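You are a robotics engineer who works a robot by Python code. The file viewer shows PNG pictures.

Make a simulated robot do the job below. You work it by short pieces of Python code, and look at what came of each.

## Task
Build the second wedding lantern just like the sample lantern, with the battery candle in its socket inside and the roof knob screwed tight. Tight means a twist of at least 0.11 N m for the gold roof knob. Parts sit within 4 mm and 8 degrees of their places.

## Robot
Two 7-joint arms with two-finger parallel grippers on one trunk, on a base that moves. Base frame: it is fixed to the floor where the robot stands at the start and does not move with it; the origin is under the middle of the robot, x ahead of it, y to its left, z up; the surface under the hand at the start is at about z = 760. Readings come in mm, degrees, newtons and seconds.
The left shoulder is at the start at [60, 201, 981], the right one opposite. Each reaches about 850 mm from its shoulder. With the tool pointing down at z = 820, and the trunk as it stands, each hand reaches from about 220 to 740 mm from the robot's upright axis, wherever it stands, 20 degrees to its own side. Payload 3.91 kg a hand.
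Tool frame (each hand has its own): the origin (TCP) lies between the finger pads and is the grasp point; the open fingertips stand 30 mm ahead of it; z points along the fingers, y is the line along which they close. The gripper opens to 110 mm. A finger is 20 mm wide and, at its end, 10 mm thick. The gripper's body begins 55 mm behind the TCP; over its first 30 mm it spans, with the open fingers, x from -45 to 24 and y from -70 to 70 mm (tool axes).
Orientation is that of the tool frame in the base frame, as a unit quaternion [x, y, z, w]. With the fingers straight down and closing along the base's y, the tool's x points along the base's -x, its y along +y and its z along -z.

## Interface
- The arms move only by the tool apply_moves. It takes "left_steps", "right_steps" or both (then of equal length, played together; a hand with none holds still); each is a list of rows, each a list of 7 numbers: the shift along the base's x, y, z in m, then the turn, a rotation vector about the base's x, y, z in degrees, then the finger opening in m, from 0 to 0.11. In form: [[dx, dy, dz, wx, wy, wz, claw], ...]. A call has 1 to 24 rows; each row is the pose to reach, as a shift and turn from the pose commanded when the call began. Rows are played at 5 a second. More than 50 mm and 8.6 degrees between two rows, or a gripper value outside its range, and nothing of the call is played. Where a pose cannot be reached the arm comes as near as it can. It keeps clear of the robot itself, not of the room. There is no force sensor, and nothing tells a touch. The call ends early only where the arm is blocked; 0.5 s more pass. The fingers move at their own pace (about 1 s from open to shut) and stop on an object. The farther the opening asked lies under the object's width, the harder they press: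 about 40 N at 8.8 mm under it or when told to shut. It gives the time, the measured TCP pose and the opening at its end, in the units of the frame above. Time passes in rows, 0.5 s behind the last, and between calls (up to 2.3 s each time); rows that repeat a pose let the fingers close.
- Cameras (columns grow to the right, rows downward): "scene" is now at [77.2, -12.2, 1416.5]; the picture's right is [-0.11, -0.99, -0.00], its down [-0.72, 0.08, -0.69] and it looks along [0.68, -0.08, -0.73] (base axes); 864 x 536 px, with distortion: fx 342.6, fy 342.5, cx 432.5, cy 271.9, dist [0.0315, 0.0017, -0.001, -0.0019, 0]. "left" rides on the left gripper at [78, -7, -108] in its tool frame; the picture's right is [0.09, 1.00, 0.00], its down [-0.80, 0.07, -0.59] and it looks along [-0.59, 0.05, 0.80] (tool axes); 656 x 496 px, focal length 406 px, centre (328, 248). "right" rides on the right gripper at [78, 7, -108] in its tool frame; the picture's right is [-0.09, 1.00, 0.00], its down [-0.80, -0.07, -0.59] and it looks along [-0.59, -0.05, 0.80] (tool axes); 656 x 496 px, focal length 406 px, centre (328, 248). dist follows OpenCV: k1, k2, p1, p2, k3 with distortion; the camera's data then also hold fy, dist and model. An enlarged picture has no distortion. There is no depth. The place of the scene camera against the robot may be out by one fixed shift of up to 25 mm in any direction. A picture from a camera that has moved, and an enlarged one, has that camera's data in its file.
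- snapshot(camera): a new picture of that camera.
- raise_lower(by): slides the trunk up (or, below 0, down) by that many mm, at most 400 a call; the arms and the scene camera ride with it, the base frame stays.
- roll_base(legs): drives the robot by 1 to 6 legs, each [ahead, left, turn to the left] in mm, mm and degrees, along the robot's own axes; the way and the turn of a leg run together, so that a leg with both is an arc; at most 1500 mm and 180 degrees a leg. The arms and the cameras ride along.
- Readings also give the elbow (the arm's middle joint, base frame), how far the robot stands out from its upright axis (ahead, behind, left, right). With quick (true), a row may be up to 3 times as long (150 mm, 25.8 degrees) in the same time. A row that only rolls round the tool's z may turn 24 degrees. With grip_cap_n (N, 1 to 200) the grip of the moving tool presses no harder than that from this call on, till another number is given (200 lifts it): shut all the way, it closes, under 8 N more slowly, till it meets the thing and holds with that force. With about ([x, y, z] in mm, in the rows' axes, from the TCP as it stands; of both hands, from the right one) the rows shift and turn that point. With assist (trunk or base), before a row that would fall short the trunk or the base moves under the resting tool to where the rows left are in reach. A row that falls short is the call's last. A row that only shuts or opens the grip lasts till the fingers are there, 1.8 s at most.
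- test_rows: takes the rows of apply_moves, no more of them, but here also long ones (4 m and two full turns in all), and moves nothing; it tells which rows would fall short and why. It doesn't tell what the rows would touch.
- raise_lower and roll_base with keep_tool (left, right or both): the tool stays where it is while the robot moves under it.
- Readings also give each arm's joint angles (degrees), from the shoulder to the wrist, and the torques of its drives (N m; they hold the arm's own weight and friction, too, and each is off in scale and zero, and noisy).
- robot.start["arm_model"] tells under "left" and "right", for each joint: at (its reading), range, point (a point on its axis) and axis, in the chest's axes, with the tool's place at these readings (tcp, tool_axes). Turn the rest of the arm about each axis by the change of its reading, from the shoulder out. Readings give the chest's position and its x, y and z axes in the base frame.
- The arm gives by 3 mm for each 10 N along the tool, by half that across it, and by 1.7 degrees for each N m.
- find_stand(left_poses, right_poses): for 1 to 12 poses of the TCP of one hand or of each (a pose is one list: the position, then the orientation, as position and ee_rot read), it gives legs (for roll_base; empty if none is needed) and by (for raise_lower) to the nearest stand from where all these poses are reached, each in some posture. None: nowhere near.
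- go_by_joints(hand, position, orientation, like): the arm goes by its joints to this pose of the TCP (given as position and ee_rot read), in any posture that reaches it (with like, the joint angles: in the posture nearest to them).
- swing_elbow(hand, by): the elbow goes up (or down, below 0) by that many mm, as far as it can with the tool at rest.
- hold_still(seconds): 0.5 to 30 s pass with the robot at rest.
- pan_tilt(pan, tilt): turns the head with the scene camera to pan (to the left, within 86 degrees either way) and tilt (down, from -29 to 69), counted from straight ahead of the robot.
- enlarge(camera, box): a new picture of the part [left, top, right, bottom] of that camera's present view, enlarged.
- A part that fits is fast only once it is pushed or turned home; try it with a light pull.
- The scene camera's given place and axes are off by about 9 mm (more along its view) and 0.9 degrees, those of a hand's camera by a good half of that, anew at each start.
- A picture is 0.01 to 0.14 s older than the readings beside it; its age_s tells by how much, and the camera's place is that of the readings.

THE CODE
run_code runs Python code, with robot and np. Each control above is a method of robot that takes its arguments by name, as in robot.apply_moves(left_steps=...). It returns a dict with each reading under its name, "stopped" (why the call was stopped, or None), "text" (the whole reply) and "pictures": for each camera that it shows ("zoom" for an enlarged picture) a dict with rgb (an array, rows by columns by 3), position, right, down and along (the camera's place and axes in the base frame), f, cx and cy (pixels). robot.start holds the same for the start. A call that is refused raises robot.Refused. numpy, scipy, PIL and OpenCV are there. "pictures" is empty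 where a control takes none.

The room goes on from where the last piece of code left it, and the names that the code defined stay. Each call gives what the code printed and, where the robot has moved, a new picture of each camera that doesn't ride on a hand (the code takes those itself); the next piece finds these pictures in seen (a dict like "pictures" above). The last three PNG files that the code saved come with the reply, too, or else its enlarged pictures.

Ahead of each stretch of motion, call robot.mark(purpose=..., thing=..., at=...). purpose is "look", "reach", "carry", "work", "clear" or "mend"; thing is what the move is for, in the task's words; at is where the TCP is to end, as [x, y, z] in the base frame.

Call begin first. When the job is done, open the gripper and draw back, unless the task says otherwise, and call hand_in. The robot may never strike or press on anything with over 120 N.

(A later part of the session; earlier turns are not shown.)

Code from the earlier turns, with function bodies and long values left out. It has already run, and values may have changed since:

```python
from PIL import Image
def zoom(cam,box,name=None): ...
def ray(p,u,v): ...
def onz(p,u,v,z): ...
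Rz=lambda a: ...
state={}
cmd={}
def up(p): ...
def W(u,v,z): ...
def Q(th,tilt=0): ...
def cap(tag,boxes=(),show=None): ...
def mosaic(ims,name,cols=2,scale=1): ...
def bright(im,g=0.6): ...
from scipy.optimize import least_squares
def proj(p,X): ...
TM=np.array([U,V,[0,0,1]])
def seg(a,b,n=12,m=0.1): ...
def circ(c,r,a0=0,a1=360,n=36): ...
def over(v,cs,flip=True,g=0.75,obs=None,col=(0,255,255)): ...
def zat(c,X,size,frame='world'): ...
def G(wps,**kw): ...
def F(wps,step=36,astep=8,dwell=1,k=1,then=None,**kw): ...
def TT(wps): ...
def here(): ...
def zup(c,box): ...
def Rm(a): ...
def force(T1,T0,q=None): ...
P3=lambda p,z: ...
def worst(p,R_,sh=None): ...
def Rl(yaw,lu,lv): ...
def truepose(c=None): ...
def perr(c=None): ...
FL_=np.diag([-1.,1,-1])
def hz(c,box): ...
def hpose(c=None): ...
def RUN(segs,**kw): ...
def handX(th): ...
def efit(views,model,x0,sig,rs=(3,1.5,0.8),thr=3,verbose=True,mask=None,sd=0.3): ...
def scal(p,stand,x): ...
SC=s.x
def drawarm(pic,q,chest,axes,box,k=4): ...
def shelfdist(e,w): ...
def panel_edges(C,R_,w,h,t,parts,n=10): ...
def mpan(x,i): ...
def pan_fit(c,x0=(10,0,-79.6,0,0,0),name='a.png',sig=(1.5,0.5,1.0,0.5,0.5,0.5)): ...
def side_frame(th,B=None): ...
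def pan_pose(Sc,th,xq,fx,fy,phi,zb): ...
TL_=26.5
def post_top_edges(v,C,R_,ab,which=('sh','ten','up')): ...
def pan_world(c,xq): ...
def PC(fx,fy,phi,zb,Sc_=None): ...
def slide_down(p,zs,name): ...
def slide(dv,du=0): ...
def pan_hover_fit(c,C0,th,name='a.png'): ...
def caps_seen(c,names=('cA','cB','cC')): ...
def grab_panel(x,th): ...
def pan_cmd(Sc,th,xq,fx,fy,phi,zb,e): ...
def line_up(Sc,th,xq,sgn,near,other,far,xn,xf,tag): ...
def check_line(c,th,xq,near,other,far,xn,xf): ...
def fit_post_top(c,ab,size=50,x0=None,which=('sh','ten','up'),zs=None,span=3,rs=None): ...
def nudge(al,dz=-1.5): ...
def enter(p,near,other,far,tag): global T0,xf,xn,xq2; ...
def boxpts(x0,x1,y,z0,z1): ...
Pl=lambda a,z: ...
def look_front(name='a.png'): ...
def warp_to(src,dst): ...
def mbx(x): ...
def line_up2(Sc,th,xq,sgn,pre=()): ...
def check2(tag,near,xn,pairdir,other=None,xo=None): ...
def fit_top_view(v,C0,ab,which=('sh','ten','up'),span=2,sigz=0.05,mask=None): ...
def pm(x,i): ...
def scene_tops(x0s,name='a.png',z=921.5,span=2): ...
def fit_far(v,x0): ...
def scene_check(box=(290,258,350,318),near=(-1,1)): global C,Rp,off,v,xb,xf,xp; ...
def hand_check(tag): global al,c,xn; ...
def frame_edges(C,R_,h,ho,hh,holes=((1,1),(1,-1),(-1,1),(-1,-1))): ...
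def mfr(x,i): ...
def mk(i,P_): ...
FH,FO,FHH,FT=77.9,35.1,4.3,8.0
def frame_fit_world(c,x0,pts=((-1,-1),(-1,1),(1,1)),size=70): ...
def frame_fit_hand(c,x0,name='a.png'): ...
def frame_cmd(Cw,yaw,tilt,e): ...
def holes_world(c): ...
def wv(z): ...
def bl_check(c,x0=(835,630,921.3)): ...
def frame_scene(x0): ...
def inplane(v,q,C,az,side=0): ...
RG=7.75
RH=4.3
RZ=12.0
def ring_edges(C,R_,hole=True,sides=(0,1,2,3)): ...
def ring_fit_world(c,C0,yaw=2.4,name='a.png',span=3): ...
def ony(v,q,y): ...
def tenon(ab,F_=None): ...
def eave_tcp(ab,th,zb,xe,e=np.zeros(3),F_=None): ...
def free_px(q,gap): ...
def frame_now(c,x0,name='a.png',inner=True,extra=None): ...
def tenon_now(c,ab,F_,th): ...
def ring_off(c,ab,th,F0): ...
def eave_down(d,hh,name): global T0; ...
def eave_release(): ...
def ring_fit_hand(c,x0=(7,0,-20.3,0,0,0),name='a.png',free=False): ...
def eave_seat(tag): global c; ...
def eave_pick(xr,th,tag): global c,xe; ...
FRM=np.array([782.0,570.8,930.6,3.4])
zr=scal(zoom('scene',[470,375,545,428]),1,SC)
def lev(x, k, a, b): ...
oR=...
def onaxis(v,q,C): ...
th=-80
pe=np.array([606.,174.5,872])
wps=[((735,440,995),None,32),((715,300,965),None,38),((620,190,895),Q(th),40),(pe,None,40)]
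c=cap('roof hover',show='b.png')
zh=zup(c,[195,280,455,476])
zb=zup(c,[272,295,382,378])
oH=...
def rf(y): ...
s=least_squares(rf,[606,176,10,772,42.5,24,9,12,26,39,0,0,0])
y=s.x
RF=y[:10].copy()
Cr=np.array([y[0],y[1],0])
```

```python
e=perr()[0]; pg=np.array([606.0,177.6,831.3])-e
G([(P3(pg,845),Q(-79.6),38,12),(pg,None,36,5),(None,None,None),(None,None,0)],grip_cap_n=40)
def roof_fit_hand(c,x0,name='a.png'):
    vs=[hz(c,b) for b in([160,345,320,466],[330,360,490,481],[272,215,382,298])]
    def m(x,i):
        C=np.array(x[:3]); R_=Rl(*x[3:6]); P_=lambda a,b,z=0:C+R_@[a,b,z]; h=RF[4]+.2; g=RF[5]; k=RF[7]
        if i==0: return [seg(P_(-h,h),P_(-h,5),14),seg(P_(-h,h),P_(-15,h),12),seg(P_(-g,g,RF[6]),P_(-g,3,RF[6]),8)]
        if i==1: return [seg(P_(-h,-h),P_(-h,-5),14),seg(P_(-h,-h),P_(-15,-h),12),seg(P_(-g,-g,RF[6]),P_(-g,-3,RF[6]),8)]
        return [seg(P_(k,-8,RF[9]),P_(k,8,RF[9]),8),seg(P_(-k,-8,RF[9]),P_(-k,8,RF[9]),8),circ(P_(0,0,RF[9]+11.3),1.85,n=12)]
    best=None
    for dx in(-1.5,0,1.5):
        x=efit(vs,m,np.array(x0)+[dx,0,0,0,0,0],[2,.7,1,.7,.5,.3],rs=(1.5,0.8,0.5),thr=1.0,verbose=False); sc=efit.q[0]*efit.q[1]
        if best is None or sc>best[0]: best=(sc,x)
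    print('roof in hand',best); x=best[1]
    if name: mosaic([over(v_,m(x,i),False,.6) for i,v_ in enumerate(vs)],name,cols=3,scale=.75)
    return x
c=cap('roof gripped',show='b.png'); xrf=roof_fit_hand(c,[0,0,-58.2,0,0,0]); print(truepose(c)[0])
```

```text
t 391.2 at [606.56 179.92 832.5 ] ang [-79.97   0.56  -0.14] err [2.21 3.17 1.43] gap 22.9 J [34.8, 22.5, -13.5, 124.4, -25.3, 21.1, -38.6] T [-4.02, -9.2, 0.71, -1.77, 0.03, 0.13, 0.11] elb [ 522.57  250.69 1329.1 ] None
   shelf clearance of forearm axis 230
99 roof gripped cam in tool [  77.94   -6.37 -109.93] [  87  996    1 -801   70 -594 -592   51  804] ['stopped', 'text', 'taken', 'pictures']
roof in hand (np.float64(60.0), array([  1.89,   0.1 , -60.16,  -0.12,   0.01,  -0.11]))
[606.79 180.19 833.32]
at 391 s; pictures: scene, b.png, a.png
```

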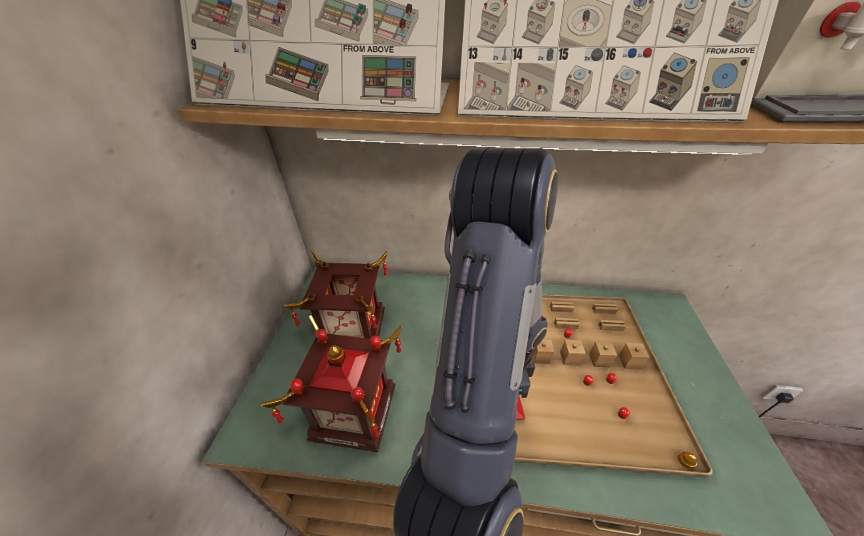

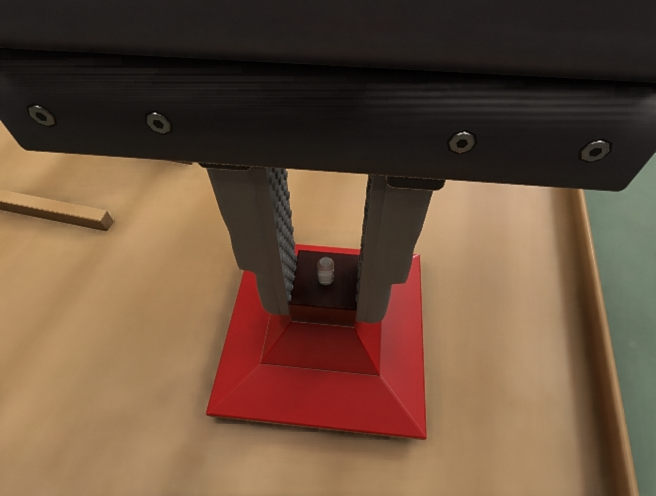

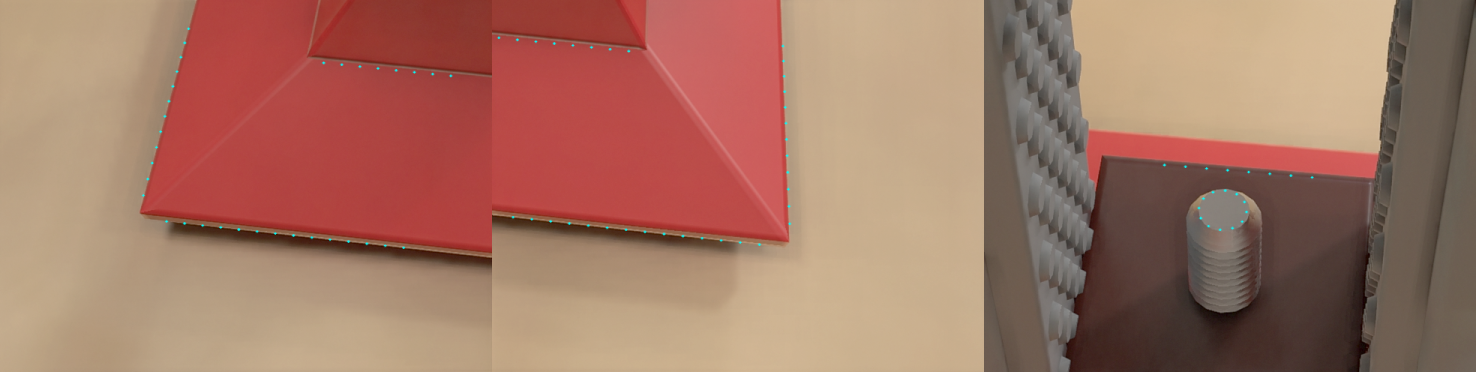

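```python
xrf=np.array([2.6,0.1,-60.1,-0.1,0,0]); th=-86.6; e0=np.array([3,2.7,0.5])
Cc=np.array([782.2,570.5,0]); p1=P3(Cc-Rm(th)@P3(xrf[:3],0)-e0,1008.5); print(p1)
dY=handX(93.4)
print([worst(P3(p1-k*dY,1009),Q(0)) for k in(0,50,100,150)])
robot.mark(purpose='carry',thing='roof',at=list(W(p1[0],p1[1],992)))
p=here()
RUN([([(P3(p,845),None,None)],7,8,0,0),([((615,185,890),None,None),((745,290,975),Q(th),None),(P3(p1-185*dY,1003),None,None)],32,8,1,0),([(p1-140*dY,None,None),(p1,None,None)],17,6,1,1)])
c=cap('roof over',show='b.png'); print(perr()[0])
def roof_fit_hand(c,x0,name='a.png'):
    vs=[hz(c,b) for b in([160,345,320,466],[330,360,490,481],[272,235,382,318])]
    def m(x,i):
        C=np.array(x[:3]); R_=Rl(*x[3:6]); P_=lambda a,b,z=0:C+R_@[a,b,z]; h=RF[4]+.2; g=RF[5]; k=RF[7]
        if i==0: return [seg(P_(-h,h),P_(-15,h),12),seg(P_(-g,g,RF[6]),P_(-g,3,RF[6]),8)]
        if i==1: return [seg(P_(-h,-h),P_(-15,-h),12),seg(P_(-g,-g,RF[6]),P_(-g,-3,RF[6]),8)]
        return [seg(P_(k,-8,RF[9]),P_(k,8,RF[9]),8),seg(P_(-k,-8,RF[9]),P_(-k,8,RF[9]),8),circ(P_(0,0,RF[9]+11.3),1.85,n=12)]
    x=efit(vs,m,x0,[2,.7,1,.7,.5,.3],rs=(1,0.6,0.4),thr=0.8)
    if name: mosaic([over(v_,m(x,i),False,.6) for i,v_ in enumerate(vs)],name,cols=3,scale=.75)
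    return x
xrf=roof_fit_hand(c,xrf,'c.png')
F1=frame_now(c,FRM,inner=False)
t,Rh=hpose(c); Rc_=t+Rh@xrf[:3]; print('roof - frame',Rc_-F1[:3],'yaw',np.degrees(np.arctan2(Rh[1,0],Rh[0,0]))+xrf[3]+90-F1[3])
```

```text
[ 778.95  570.39 1008.5 ]
[(567, 65), (545, 63), (527, 61), (513, 59)]
31 rows
t 398.1 at [ 782.57  573.54 1011.1 ] ang [-86.75   0.07  -0.09] err [3.63 3.15 2.6 ] gap 22.8 J [89.7, 28.2, -18.1, 56.8, 13.6, 76.7, -126.7] T [0.2, -15.62, -1.33, -5.33, -0.01, 0.01, 0.08] elb [ 547.42  377.6  1290.5 ] None
   shelf clearance of forearm axis 63
100 roof over cam in tool [  76.83   -6.4  -107.7 ] [  87  996   -2 -801   69 -595 -592   53  804] ['stopped', 'text', 'taken', 'pictures']
[3.96 2.83 2.32]
fit [  2.37   0.15 -60.49  -0.01  -0.23  -0.19] n 68 inl 1.00 med 0.05
frame (np.float64(152.0), array([781.2 , 571.33, 930.24,   3.46]))
roof - frame [ 1.94 -0.35 20.08] yaw -0.24585026153450062
at 398 s; pictures: scene, b.png, c.png, a.png
```

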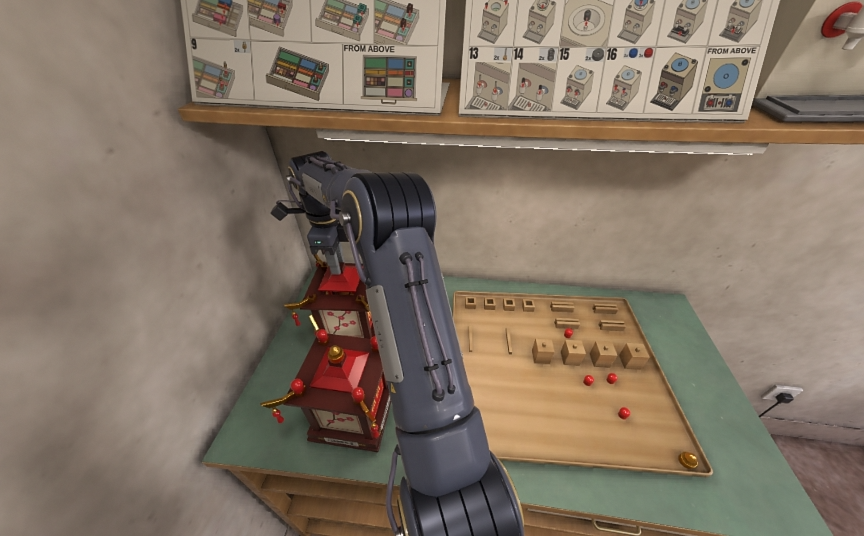

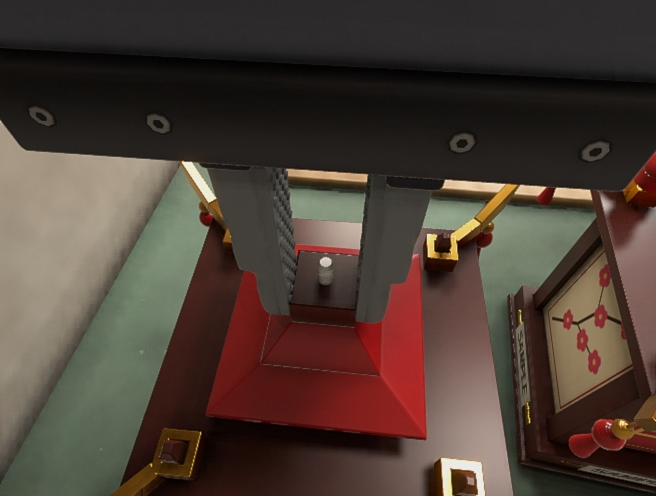

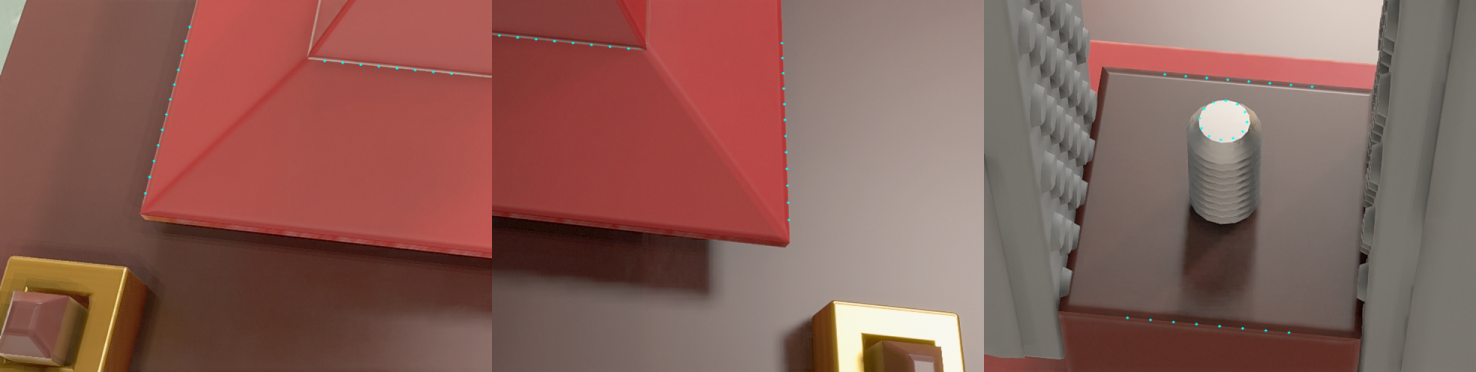

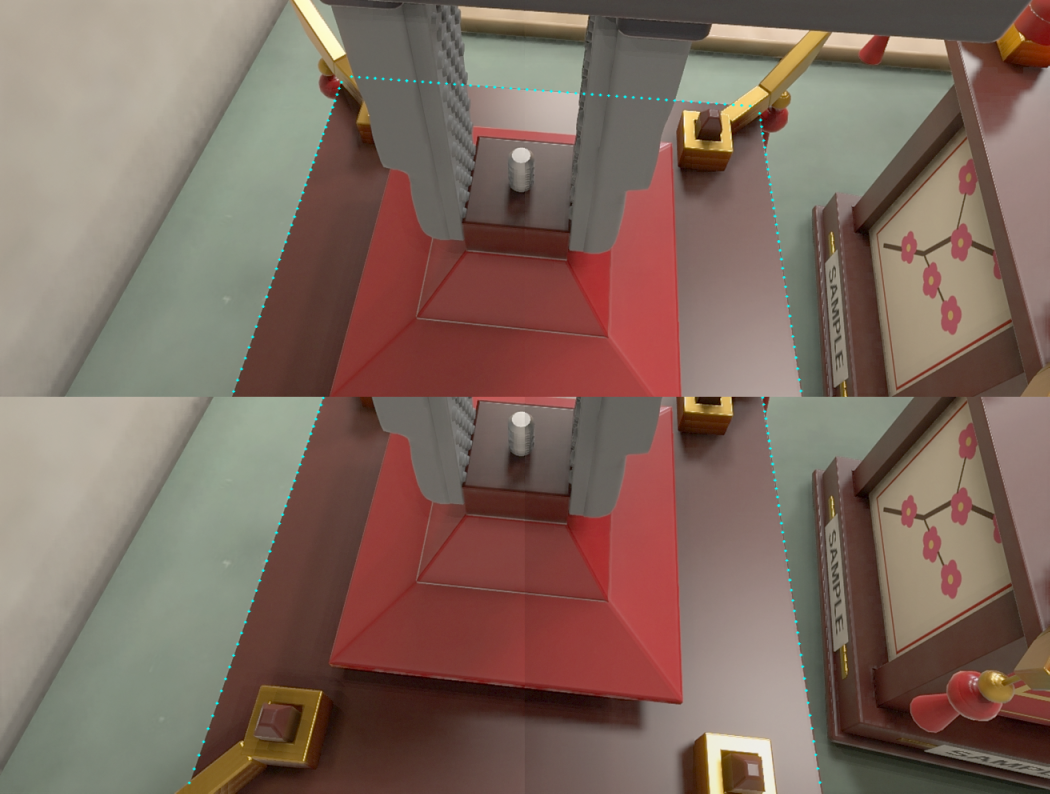

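```python
vs=[zup(c,[278,190,388,273]),zup(c,[400,195,510,278]),zup(c,[130,410,240,493]),zup(c,[410,413,520,496])]
def m(x,i):
    C=np.array(x[:3]);R_=Rm(x[3]);P_=lambda a,b,z=0:C+R_@[a,b,z]
    if i==0: return [seg(P_(15,-FH),P_(-20,-FH),16)]
    if i==1: return [seg(P_(-FH,-70),P_(-FH,-35),12),seg(P_(-62,-FH),P_(-72,-FH),5)]
    if i==2: return [seg(P_(FH,35),P_(FH,60),12)]
    return [seg(P_(-FH,35),P_(-FH,55),12)]
x=efit(vs,m,F1+[0,-1,0,0],[2,2,1,0.3],rs=(2.5,1.2,0.6),thr=1.0)
mosaic([over(v_,m(x,i),False,.6) for i,v_ in enumerate(vs)],'a.png',cols=2,scale=.9)
print('roof - frame',Rc_-x[:3]); F1=x
```

```text
fit [781.3  571.19 930.14   3.48] n 47 inl 1.00 med 0.02
roof - frame [ 1.83 -0.21 20.18]
at 398 s; pictures: a.png
```

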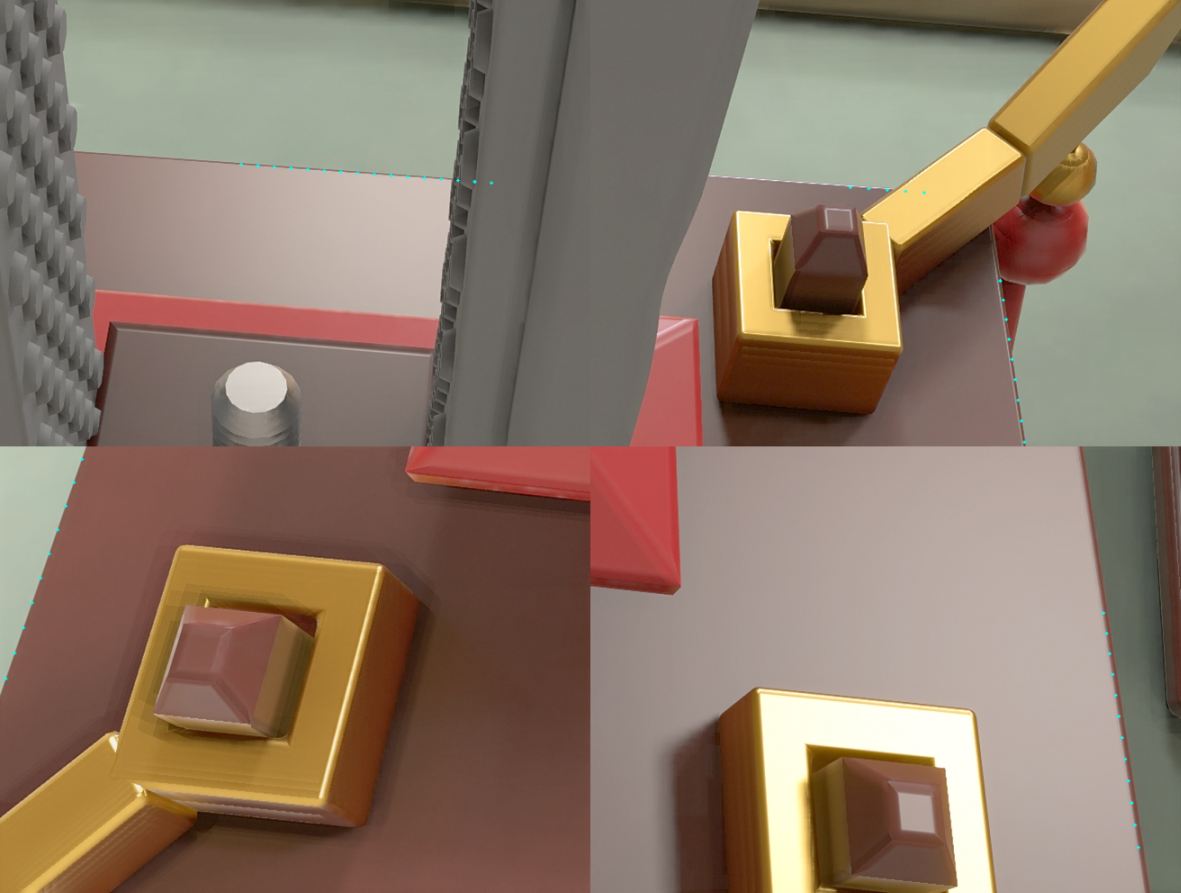

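```python
T0=np.array(state['left_joint torques']); p=here()-[1.7,-0.2,0]; zs=here()[2]-18.2
robot.mark(purpose='work',thing='roof into the frame opening',at=list(W(p[0],p[1],zs)))
G([(P3(p,zs+12),Rz(0.25)*cmd['left'][1],None,3),(P3(p,zs+2),None,None,2.5),(P3(p,zs-4.5),None,None,2.2),(None,None,None)])
print('push',force(state['left_joint torques'],T0))
c=cap('roof seated',show='b.png'); xrf2=roof_fit_hand(c,xrf,None); F2=frame_now(c,F1,None,inner=False)
t,Rh=hpose(c); print('roof - frame',t+Rh@xrf2[:3]-F2[:3])
v=scal(zoom('scene',[280,245,400,330]),1,SC); Image.fromarray(bright(v['rgb'],.55)).save('c.png')
```

```text
t 400.4 at [778.45 575.23 993.5 ] ang [-86.75   0.48  -0.08] err [1.2  4.64 7.7 ] gap 22.8 J [89.5, 28.8, -18.1, 59.1, 13.4, 73.7, -127.0] T [0.4, -8.61, -0.61, -1.39, -0.08, 0.05, 0.08] elb [ 549.63  378.8  1284.1 ] None
   shelf clearance of forearm axis 76
push [ -0.71   0.39 -12.91]
101 roof seated cam in tool [  75.71   -4.89 -110.36] [  86  996    3 -801   71 -595 -593   49  804] ['stopped', 'text', 'taken', 'pictures']
fit [  2.46   0.23 -60.48   0.19  -0.34  -0.29] n 68 inl 1.00 med 0.06
frame (np.float64(147.0), array([780.09, 572.06, 930.43,   3.35]))
roof - frame [-0.47  0.39  3.61]
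at 400 s; pictures: scene, b.png, c.png
```

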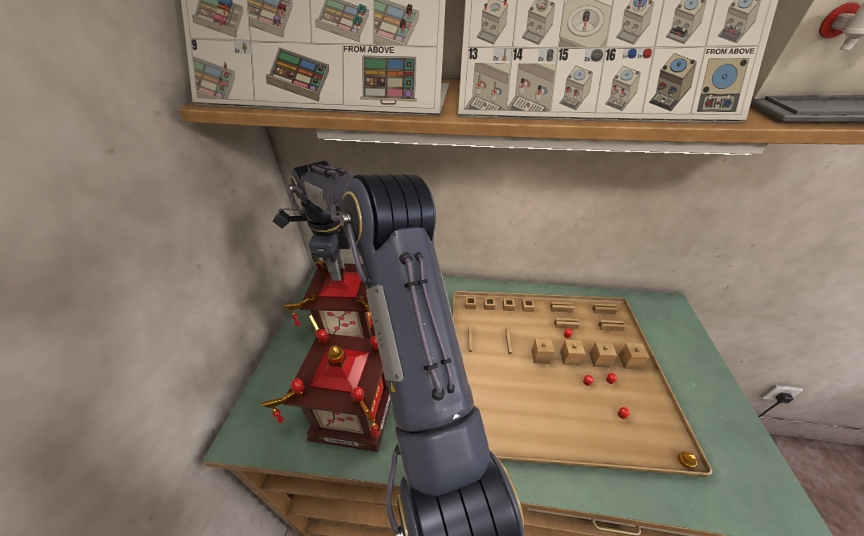

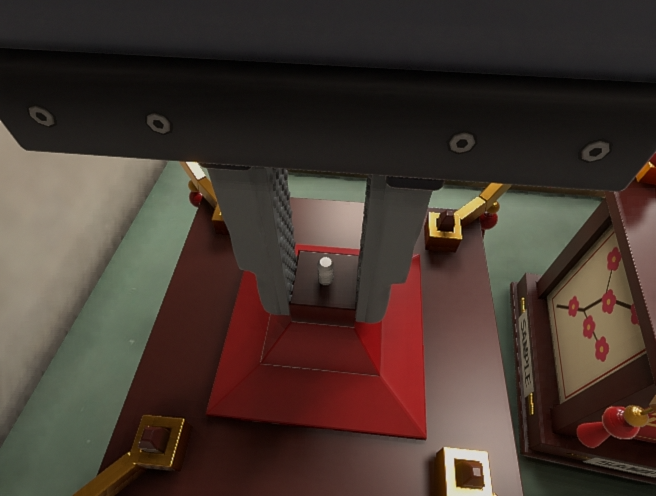

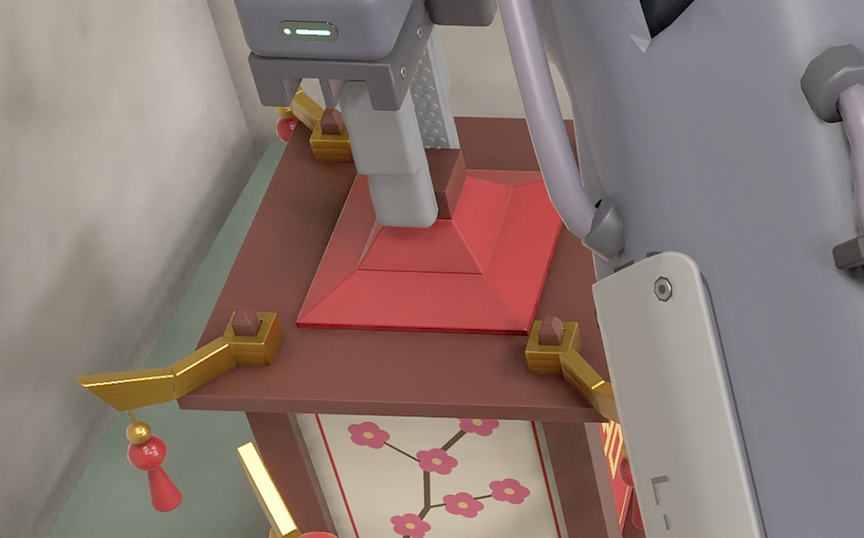

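```python
a1=zoom('scene',[305,283,365,320]); a2=zoom('scene',[295,365,365,408])
mosaic([bright(a1['rgb'],.55),bright(a2['rgb'],.55)],'a.png',cols=2,scale=0.9)
b1=hz(c,[190,385,300,468]); b2=hz(c,[370,400,480,483]); mosaic([bright(b1['rgb'],.5),bright(b2['rgb'],.5)],'b.png')
```

```text
at 400 s; pictures: a.png, b.png
```

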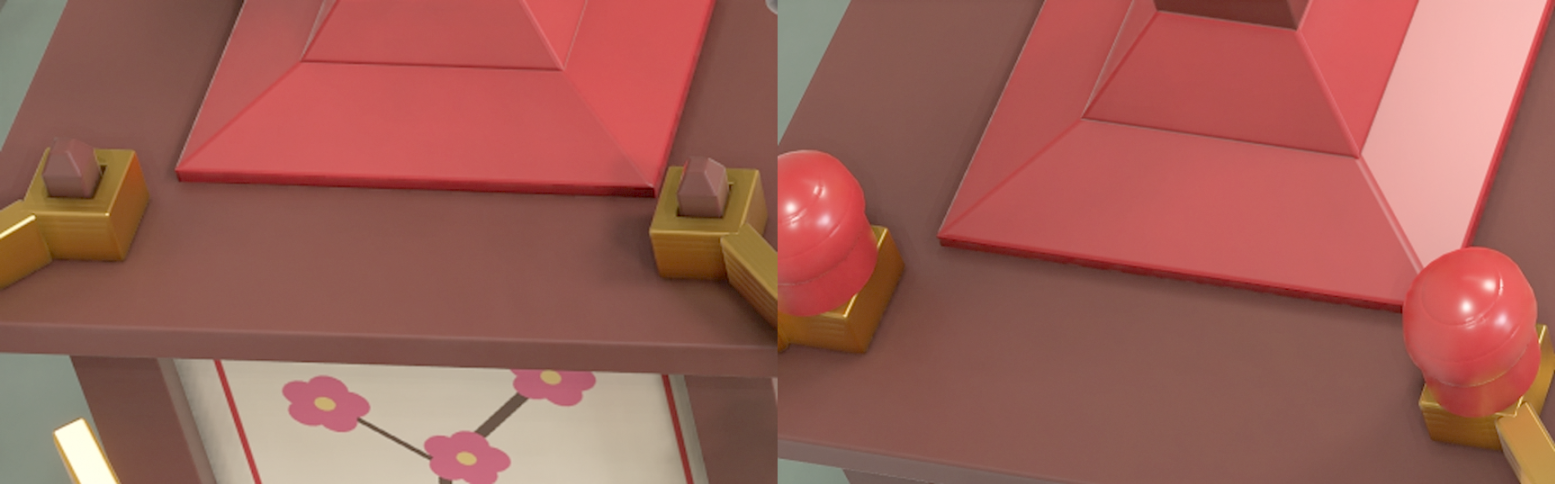

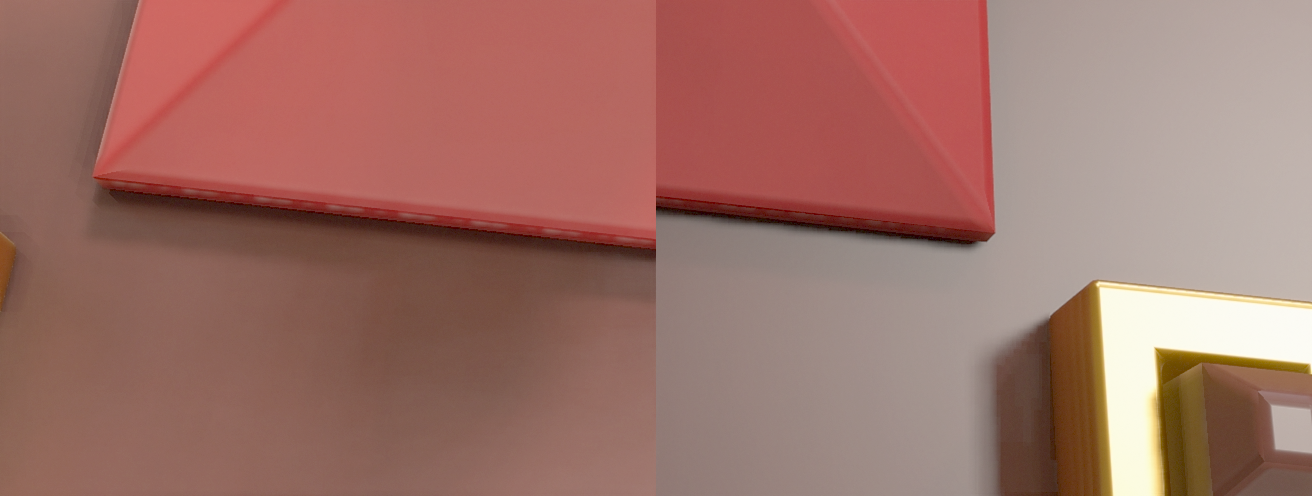

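```python
for p_ in((835,630,995),(840,520,995),(838,470,995),(838,520,1002),(724,623,995),(817,-5,802),(609,-84,802),(681,-26,802)):
    print(p_,worst(p_,Q(3,10)),worst(p_,Q(30,10)))
```

```text
(835, 630, 995) (611, 92) (606, 84)
(840, 520, 995) (559, 71) (557, 69)
(838, 470, 995) (537, 69) (536, 67)
(838, 520, 1002) (559, 66) (556, 64)
(724, 623, 995) (524, 133) (517, 130)
(817, -5, 802) (545, 193) (557, 196)
(609, -84, 802) (446, 288) (461, 289)
(681, -26, 802) (449, 240) (464, 241)
at 400 s; pictures: none, as the robot has not moved
```

```python
p=here()
robot.mark(purpose='clear',thing='roof',at=list(W(p[0]+3,p[1]-60,1003)))
RUN([([(P3(p+[1,0,0],992),None,36),(None,None,None)],8,8,0,0),([(P3(p+[1,0,0],1002),None,None,6),(P3(p+[3,-45,0],1003),None,None,15)],15,8,0,0)])
TC=10; th=3.4
def cap_tcp(B,th=3.4,off=(0,0,-24)):
    Rh=TM@Q(th,TC).as_matrix()@FL_; return np.array(B,float)-Rh@np.array(off,float)
CAPS={'A':(681.2,-26.4,778),'B':(692.3,-81.3,778),'C':(609.1,-83.6,778),'D':(816.7,-5.3,778)}
pe=cap_tcp(CAPS['D'])-[3,2.5,0]
robot.mark(purpose='reach',thing='first cap',at=list(W(*pe)))
F([((788,440,998),Q(-75,2),None),((808,110,900),Q(-8,TC),36),(P3(pe,868),Q(th,TC),36),(P3(pe,836),None,36,14)],step=36)
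c=cap('cap1 hover',show='b.png'); print(perr()[0])
z_=up(zat(c,CAPS['D'],45)); Image.fromarray(bright(z_['rgb'],.7)).save('a.png')
```

```text
8 rows
t 402.4 at [ 785.76  526.78 1003.5 ] ang [-86.75   0.07  -0.09] err [5.52 1.19 0.5 ] gap 35.8 J [83.7, 24.5, -17.9, 64.5, 10.7, 72.4, -121.8] T [-0.1, -14.83, -0.87, -5.17, 0.06, 0.05, 0.07] elb [ 539.6   360.25 1304.2 ] None
   shelf clearance of forearm axis 66
t 407.7 at [814.11  -3.73 836.6 ] ang [ 2.82 -9.47  0.42] err [4.57 4.31 0.6 ] gap 35.8 J [16.1, 52.5, -32.4, 68.5, 4.5, 44.0, 32.1] T [-7.58, -15.3, -0.74, -4.15, -0.02, -0.12, 0.04] elb [ 554.25   98.79 1231.7 ] None
   shelf clearance of forearm axis 184
102 cap1 hover cam in tool [  76.45   -5.78 -108.4 ] [  88  996    3 -800   72 -595 -593   50  803] ['stopped', 'text', 'taken', 'pictures']
[5.09 4.86 0.78]
at 408 s; pictures: scene, b.png, a.png
```

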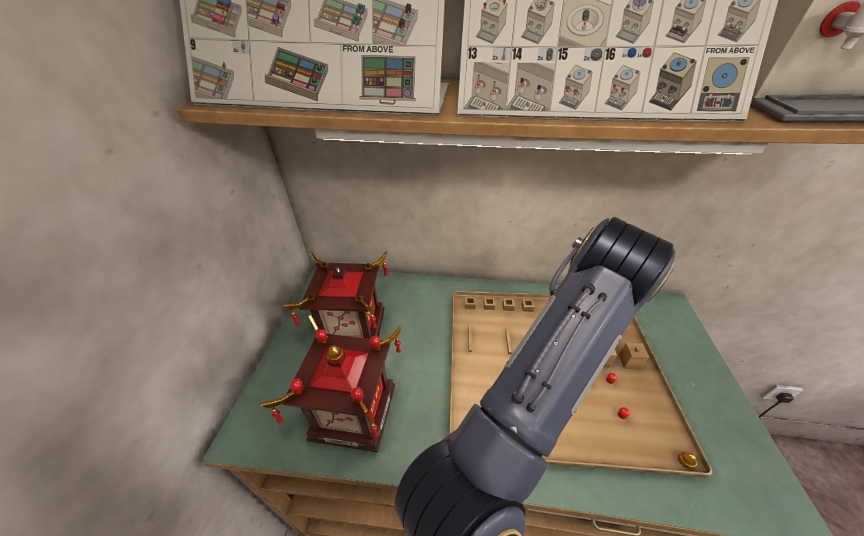

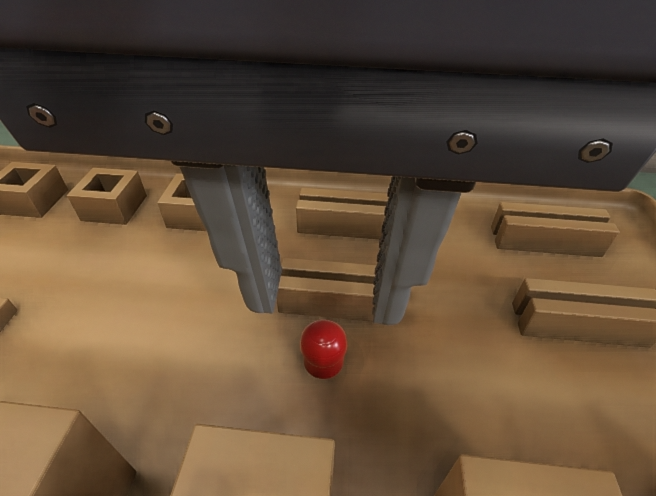

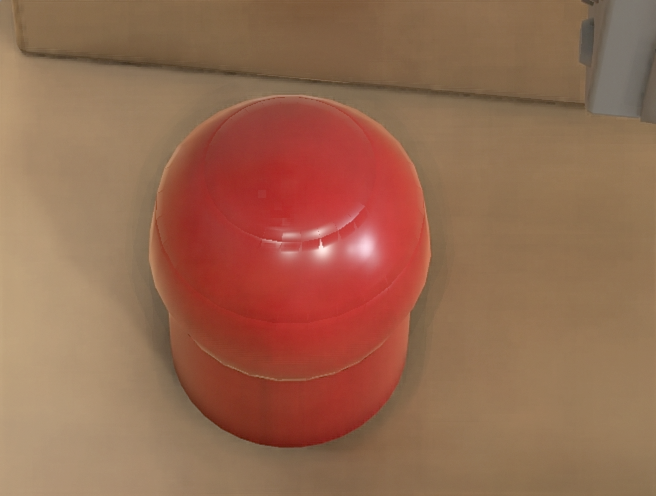

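```python
def skirt_fit(v_,C0,th,zf=765.3,r=None):
    m=lambda x,i:[circ([x[0],x[1],zf],x[2],th+180-70,th+180+70,30)]
    best=None
    for du in(-2,0,2):
        x=efit([v_],m,[C0[0]+du,C0[1],r or 8.5],[3,3,0.01 if r else 1],rs=(2,1,0.5),thr=1.2,verbose=False); sc=efit.q[0]*efit.q[1]
        if best is None or sc>best[0]: best=(sc,x)
    print(best); return best[1],m(best[1],0)
q=onz(z_,288,447,765.3); print(q)
xs,ms=skirt_fit(z_,q+8.5*handX(th),th)
Cc=P3(xs[:2].tolist()+[0],0)
def ringat(q,wid):
    o,r=ray(z_,*q)
    for z in np.arange(765,795,0.1):
        X_=o+r*(z-o[2])/r[2]; rad=np.linalg.norm((X_-Cc)[:2]); d=(P3(Cc,z)-z_['position'])@z_['along']
        if 2*rad*z_['f']/d>wid: return round(z-765.3,1),round(rad,2)
print('equator',ringat((290,322),281),'top ring',ringat((290,242),168))
mosaic([over(z_,ms+[circ(P3(Cc,765.3+h),r) for h,r in (ringat((290,322),281),ringat((290,242),168))],False,.7)],'a.png',cols=1)
```

```text
[807.51  -4.04 765.3 ]
(np.float64(30.0), array([816.29,  -2.7 ,   8.88]))
equator (np.float64(18.8), np.float64(9.86)) top ring (np.float64(-0.3), np.float64(8.51))
at 408 s; pictures: a.png
```

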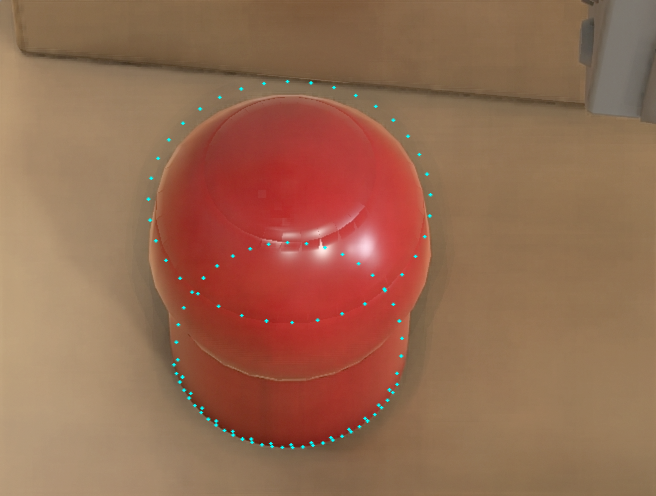

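```python
SK=8.88; ZB=14.7
def cap_pick(xs,th=3.4,grip=50):
    e=perr()[0]; pg=cap_tcp((xs[0],xs[1],765.3+ZB),th,(0,0,-23.5))-e*[1,1,0.5]
    G([(P3(pg,815),None,32,10),(pg,None,30,5),(None,None,None),(None,None,0)],grip_cap_n=grip)
def cap_in_hand(c,name='a.png'):
    """middle of the skirt's foot and of the ball's outline, in hand axes"""
    v_=hz(c,[268,250,378,333]); Rc=Rl(0,TC,0); ax=Rc[:,2]
    def m(x,i):
        B=np.array(x[:3]); R_=Rl(0,x[3],0); Fc=B-ZB*R_[:,2]; P_,T_=circ([0,0,0],SK,180-60,180+60,24)
        n=B-v_['position']; n/=np.linalg.norm(n); e2=np.cross(n,[1,0,0]); e2/=np.linalg.norm(e2); e1=np.cross(e2,n); a=np.radians(np.linspace(-65,65,24))
        return [(Fc+P_@R_.T,T_@R_.T),(B+x[4]*(np.outer(np.cos(a),e1)+np.outer(np.sin(a),e2)),-np.outer(np.sin(a),e1)+np.outer(np.cos(a),e2))]
    best=None
    for dx in(-2,0,2):
        x=efit([v_],m,[dx,0,-23.5,TC,10.1],[3,.5,.7,1,.3],rs=(2,1,0.5),thr=1.2,verbose=False); sc=efit.q[0]*efit.q[1]
        if best is None or sc>best[0]: best=(sc,x)
    x=best[1]; print('cap in hand',best)
    if name: mosaic([over(v_,m(x,0),False,.7)],name,cols=1)
    return x
cap_pick(xs)
c=cap('cap1 gripped',show='b.png'); xc=cap_in_hand(c); t,Rh=hpose(c); print(t,t+Rh@xc[:3])
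```

```text
t 410.0 at [810.32  -4.5  802.8 ] ang [ 3.08 -9.75  0.1 ] err [3.19 3.3  0.05] gap 17.9 J [17.4, 55.8, -31.5, 68.6, 5.2, 40.1, 32.3] T [-7.95, -15.6, -0.99, -4.18, -0.05, -0.07, 0.09] elb [ 561.4    90.88 1214.  ] None
   shelf clearance of forearm axis 200
103 cap1 gripped cam in tool [  77.28   -7.41 -109.28] [  86  996    1 -802   70 -594 -591   50  805] ['stopped', 'text', 'taken', 'pictures']
cap in hand (np.float64(46.0), array([  0.39,  -0.12, -23.94,   9.28,   9.73]))
[810.34  -4.79 803.29] [814.74  -4.66 779.76]
at 410 s; pictures: scene, b.png, a.png
```

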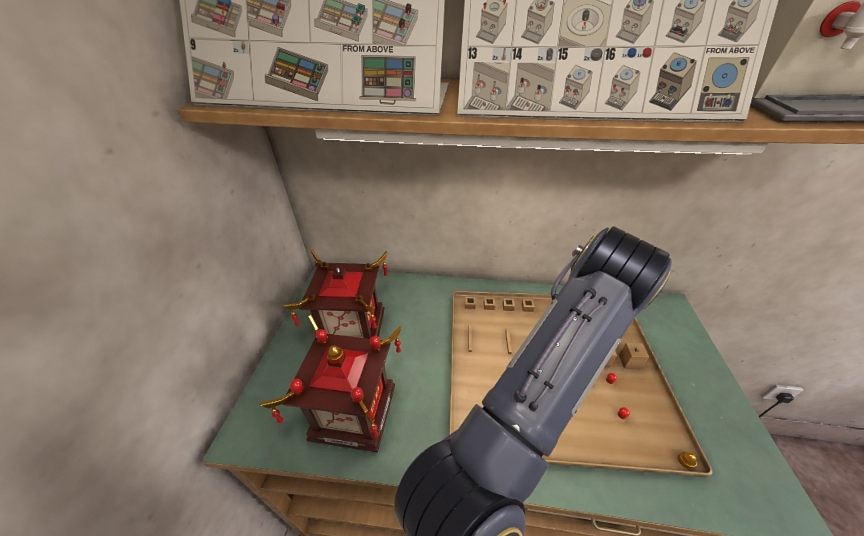

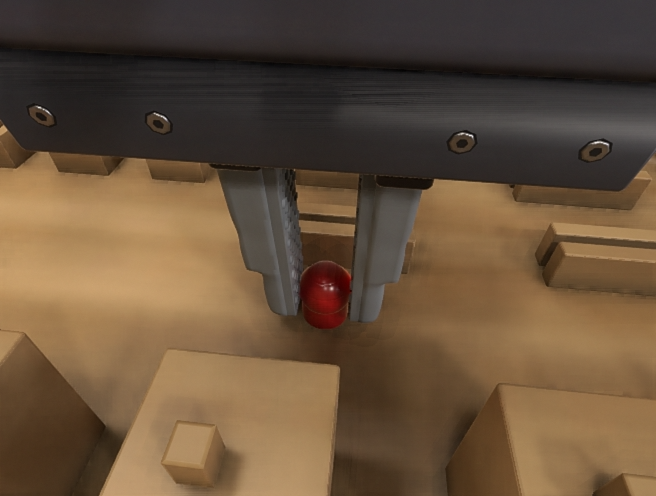

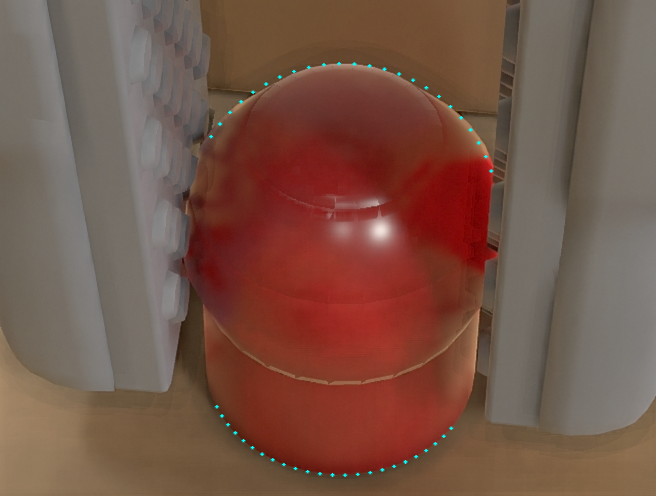

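```python
FRM=np.array([781.3,571.2,930.4,3.45])
def cap_cmd(ab,zfoot,e): return cap_tcp(P3(tenon(ab),zfoot+ZB),th,xc[:3])-e
p1=cap_cmd((1,1),958,np.array([3,3,0.5])); print(p1)
robot.mark(purpose='carry',thing='first cap to the back-left tenon',at=list(W(p1[0],p1[1],980)))
p=here()
RUN([([(P3(p,816),None,None)],7,8,0,0),([((807,5,865),None,None),((808,330,970),None,None),((813,450,996),None,None)],34,8,1,0),([((815,560,997),None,None),(P3(p1,997),None,None)],22,6,1,0),([(p1,None,None)],5,5,0,0)])
c=cap('cap1 over',show='b.png'); print(perr()[0]); xc=cap_in_hand(c,'c.png')
z_=hz(c,[272,300,382,383]); Image.fromarray(bright(z_['rgb'],.55)).save('a.png')
```

```text
[824.82 626.83 995.71]
34 rows
t 417.9 at [828.16 630.01 997.3 ] ang [ 2.97 -9.77 -0.01] err [3.34 3.17 1.59] gap 18.0 J [92.9, 39.0, -28.4, 41.9, 32.1, 76.4, -44.4] T [0.69, -17.17, -1.55, -4.93, 0.27, -0.08, 0.12] elb [ 578.06  404.39 1240.  ] None
   shelf clearance of forearm axis 87
104 cap1 over cam in tool [  76.64   -7.11 -108.48] [  88  996    0 -802   71 -593 -591   52  805] ['stopped', 'text', 'taken', 'pictures']
[3.72 3.12 1.74]
cap in hand (np.float64(44.0), array([  0.35,  -0.07, -24.01,   9.18,   9.61]))
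at 418 s; pictures: scene, b.png, c.png, a.png
```

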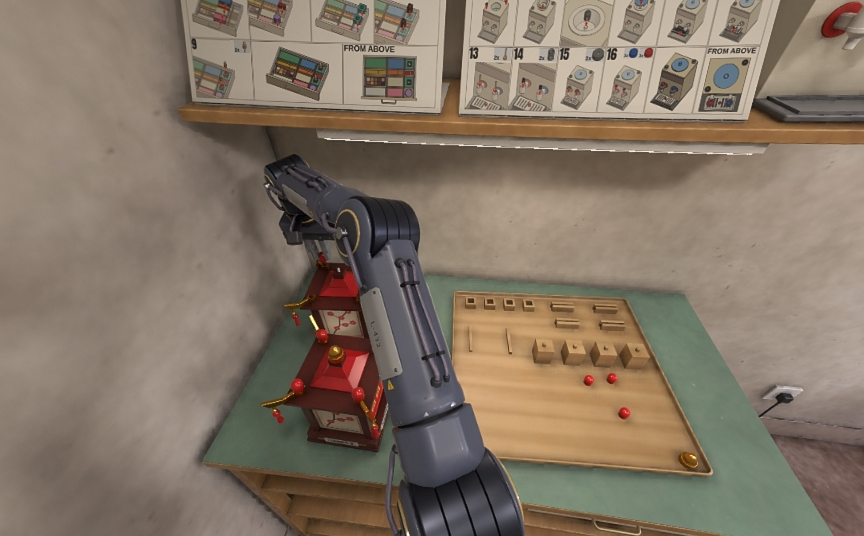

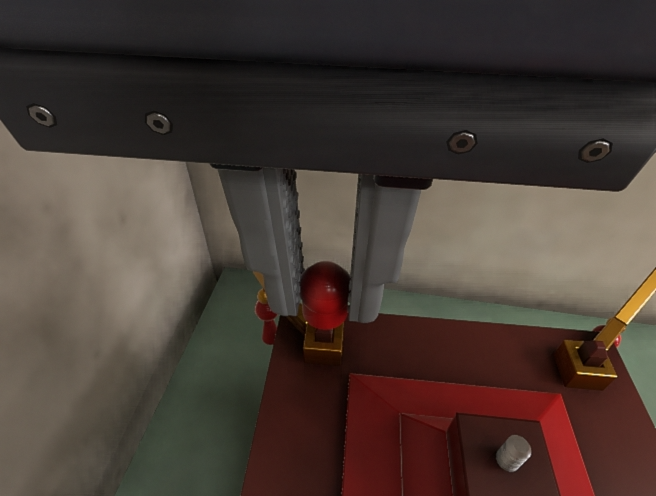

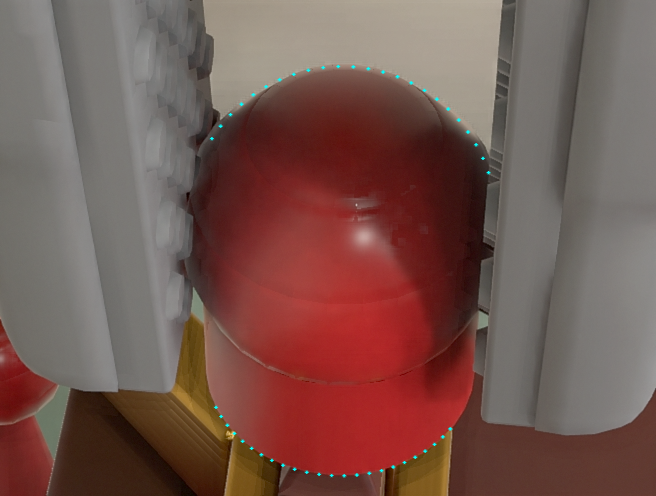

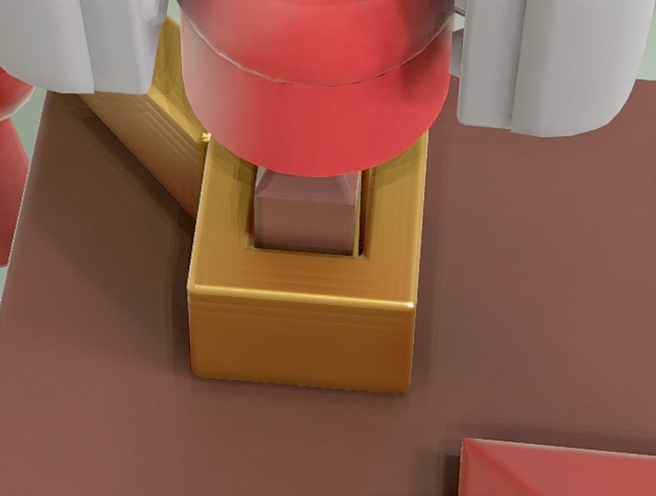

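```python
print(TL_)
def cap_off(c,ab,name='a.png'):
    F_=frame_now(c,FRM,None,inner=False); v_=wv(hz(c,[272,300,382,383])); R_=Rm(F_[3]); T_=tenon(ab,F_); zt=F_[2]-FT+TL_
    def m(x,i):
        C=np.array([x[0],x[1],F_[2]+RZ]); R2=Rm(x[2]); P_=lambda a,b,z=0:C+R2@[a,b,z]
        return [seg(P_(-RG,-RG),P_(-RG,RG),9),seg(P_(-RG,-RG,-RZ),P_(-RG,RG,-RZ),9),seg(P_(-RH-.1,-RH),P_(-RH-.1,RH),6)]+[seg(P_(-RG,b),P_(1,b),7) for b in(-RG,RG)]
    best=None
    for du in(-2,0,2):
        for dv in(-2,0,2):
            x=efit([v_],m,[T_[0]+du,T_[1]+dv,F_[3]],[3,3,3],rs=(1.5,0.8,0.4),thr=1.2,verbose=False); sc=efit.q[0]*efit.q[1]
            if best is None or sc>best[0]: best=(sc,x)
    xr_=best[1]
    def m2(x,i):
        P_=lambda a,b,z:np.array([x[0],x[1],0])+R_@[a,b,z]
        return [seg(P_(-3.5,b,F_[2]+RZ+.5),P_(-3.5,b,zt),6,.05) for b in(-3.5,3.5)]+[seg(P_(-3.5,-3.5,zt),P_(-3.5,3.5,zt),8,.15)]
    xt=efit([v_],m2,xr_[:2],[0.6,0.6],rs=(0.9,0.4),thr=0.6,verbose=False)
    mosaic([over(v_,m(xr_,0)+m2(xt,0),False,.55)],name,cols=1)
    t,Rh=hpose(c); Fc=t+Rh@(xc[:3]-ZB*Rl(0,xc[3],0)[:,2])
    print('ring',xr_,best[0],'tenon',xt,'nominal',T_[:2],'cap foot',Fc,'foot - tenon',Fc[:2]-xt,'over ring',Fc[2]-F_[2]-RZ)
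    return F_,Fc[:2]-xt,Fc[2]-F_[2]-RZ
F1,d,hh=cap_off(c,(1,1))
```

```text
26.5
frame (np.float64(120.0), array([782.19, 572.15, 929.55,   3.48]))
ring [834.21 631.58   3.74] 34.0 tenon [833.98 631.07] nominal [833.21 630.95] cap foot [833.05 630.1  959.14] foot - tenon [-0.92 -0.98] over ring 17.59478907779203
at 418 s; pictures: a.png
```

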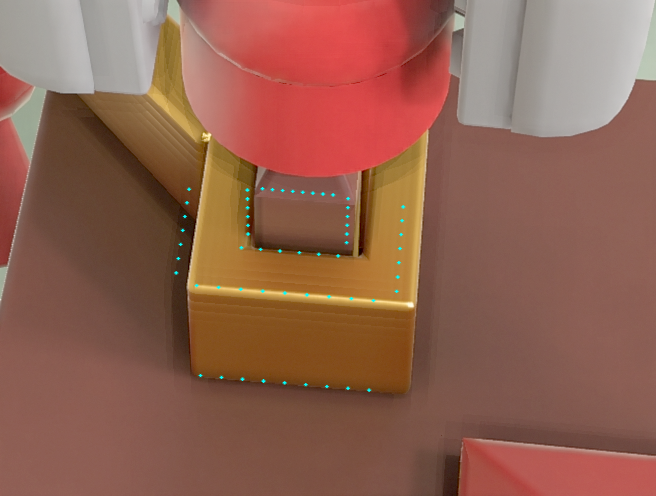

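```python
T0=np.array(state['left_joint torques']); p=here()+[0.4,0.5,0]; zs=here()[2]-17.0
robot.mark(purpose='work',thing='first cap onto its tenon',at=list(W(p[0],p[1],zs)))
G([(P3(p,zs+11),None,None,3),(P3(p,zs-1),None,None,2),(None,None,None)])
print('push',force(state['left_joint torques'],T0))
def cap_state(tag,name='a.png'):
    global c
    c=cap(tag); x=cap_in_hand(c,None); F_=frame_now(c,FRM,None,inner=False); t,Rh=hpose(c); Fc=t+Rh@(x[:3]-ZB*Rl(0,x[3],0)[:,2])
    print('foot over ring',Fc[2]-F_[2]-RZ,'tcp z',t[2]); z_=hz(c,[262,270,388,365]); Image.fromarray(bright(z_['rgb'],.55)).save(name); return x
x=cap_state('cap1 down')
```

```text
t 420.0 at [826.9  629.93 983.  ] ang [ 2.86 -9.9  -0.09] err [1.68 2.6  5.29] gap 18.0 J [92.8, 39.8, -28.0, 43.5, 32.4, 74.0, -45.2] T [1.29, -13.31, -1.33, -3.54, -0.13, -0.02, 0.09] elb [ 579.62  403.72 1233.9 ] None
   shelf clearance of forearm axis 98
push [ 0.59  1.79 -6.27]
105 cap1 down cam in tool [  76.36   -5.71 -109.75] [  89  996    0 -802   72 -594 -591   53  805] ['stopped', 'text', 'taken', 'pictures']
cap in hand (np.float64(45.0), array([  0.4 ,  -0.1 , -24.1 ,   9.29,   9.6 ]))
frame (np.float64(108.0), array([784.37, 572.64, 928.05,   3.59]))
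foot over ring 5.370998742584106 tcp z 983.8009064346022
at 420 s; pictures: scene, a.png
```

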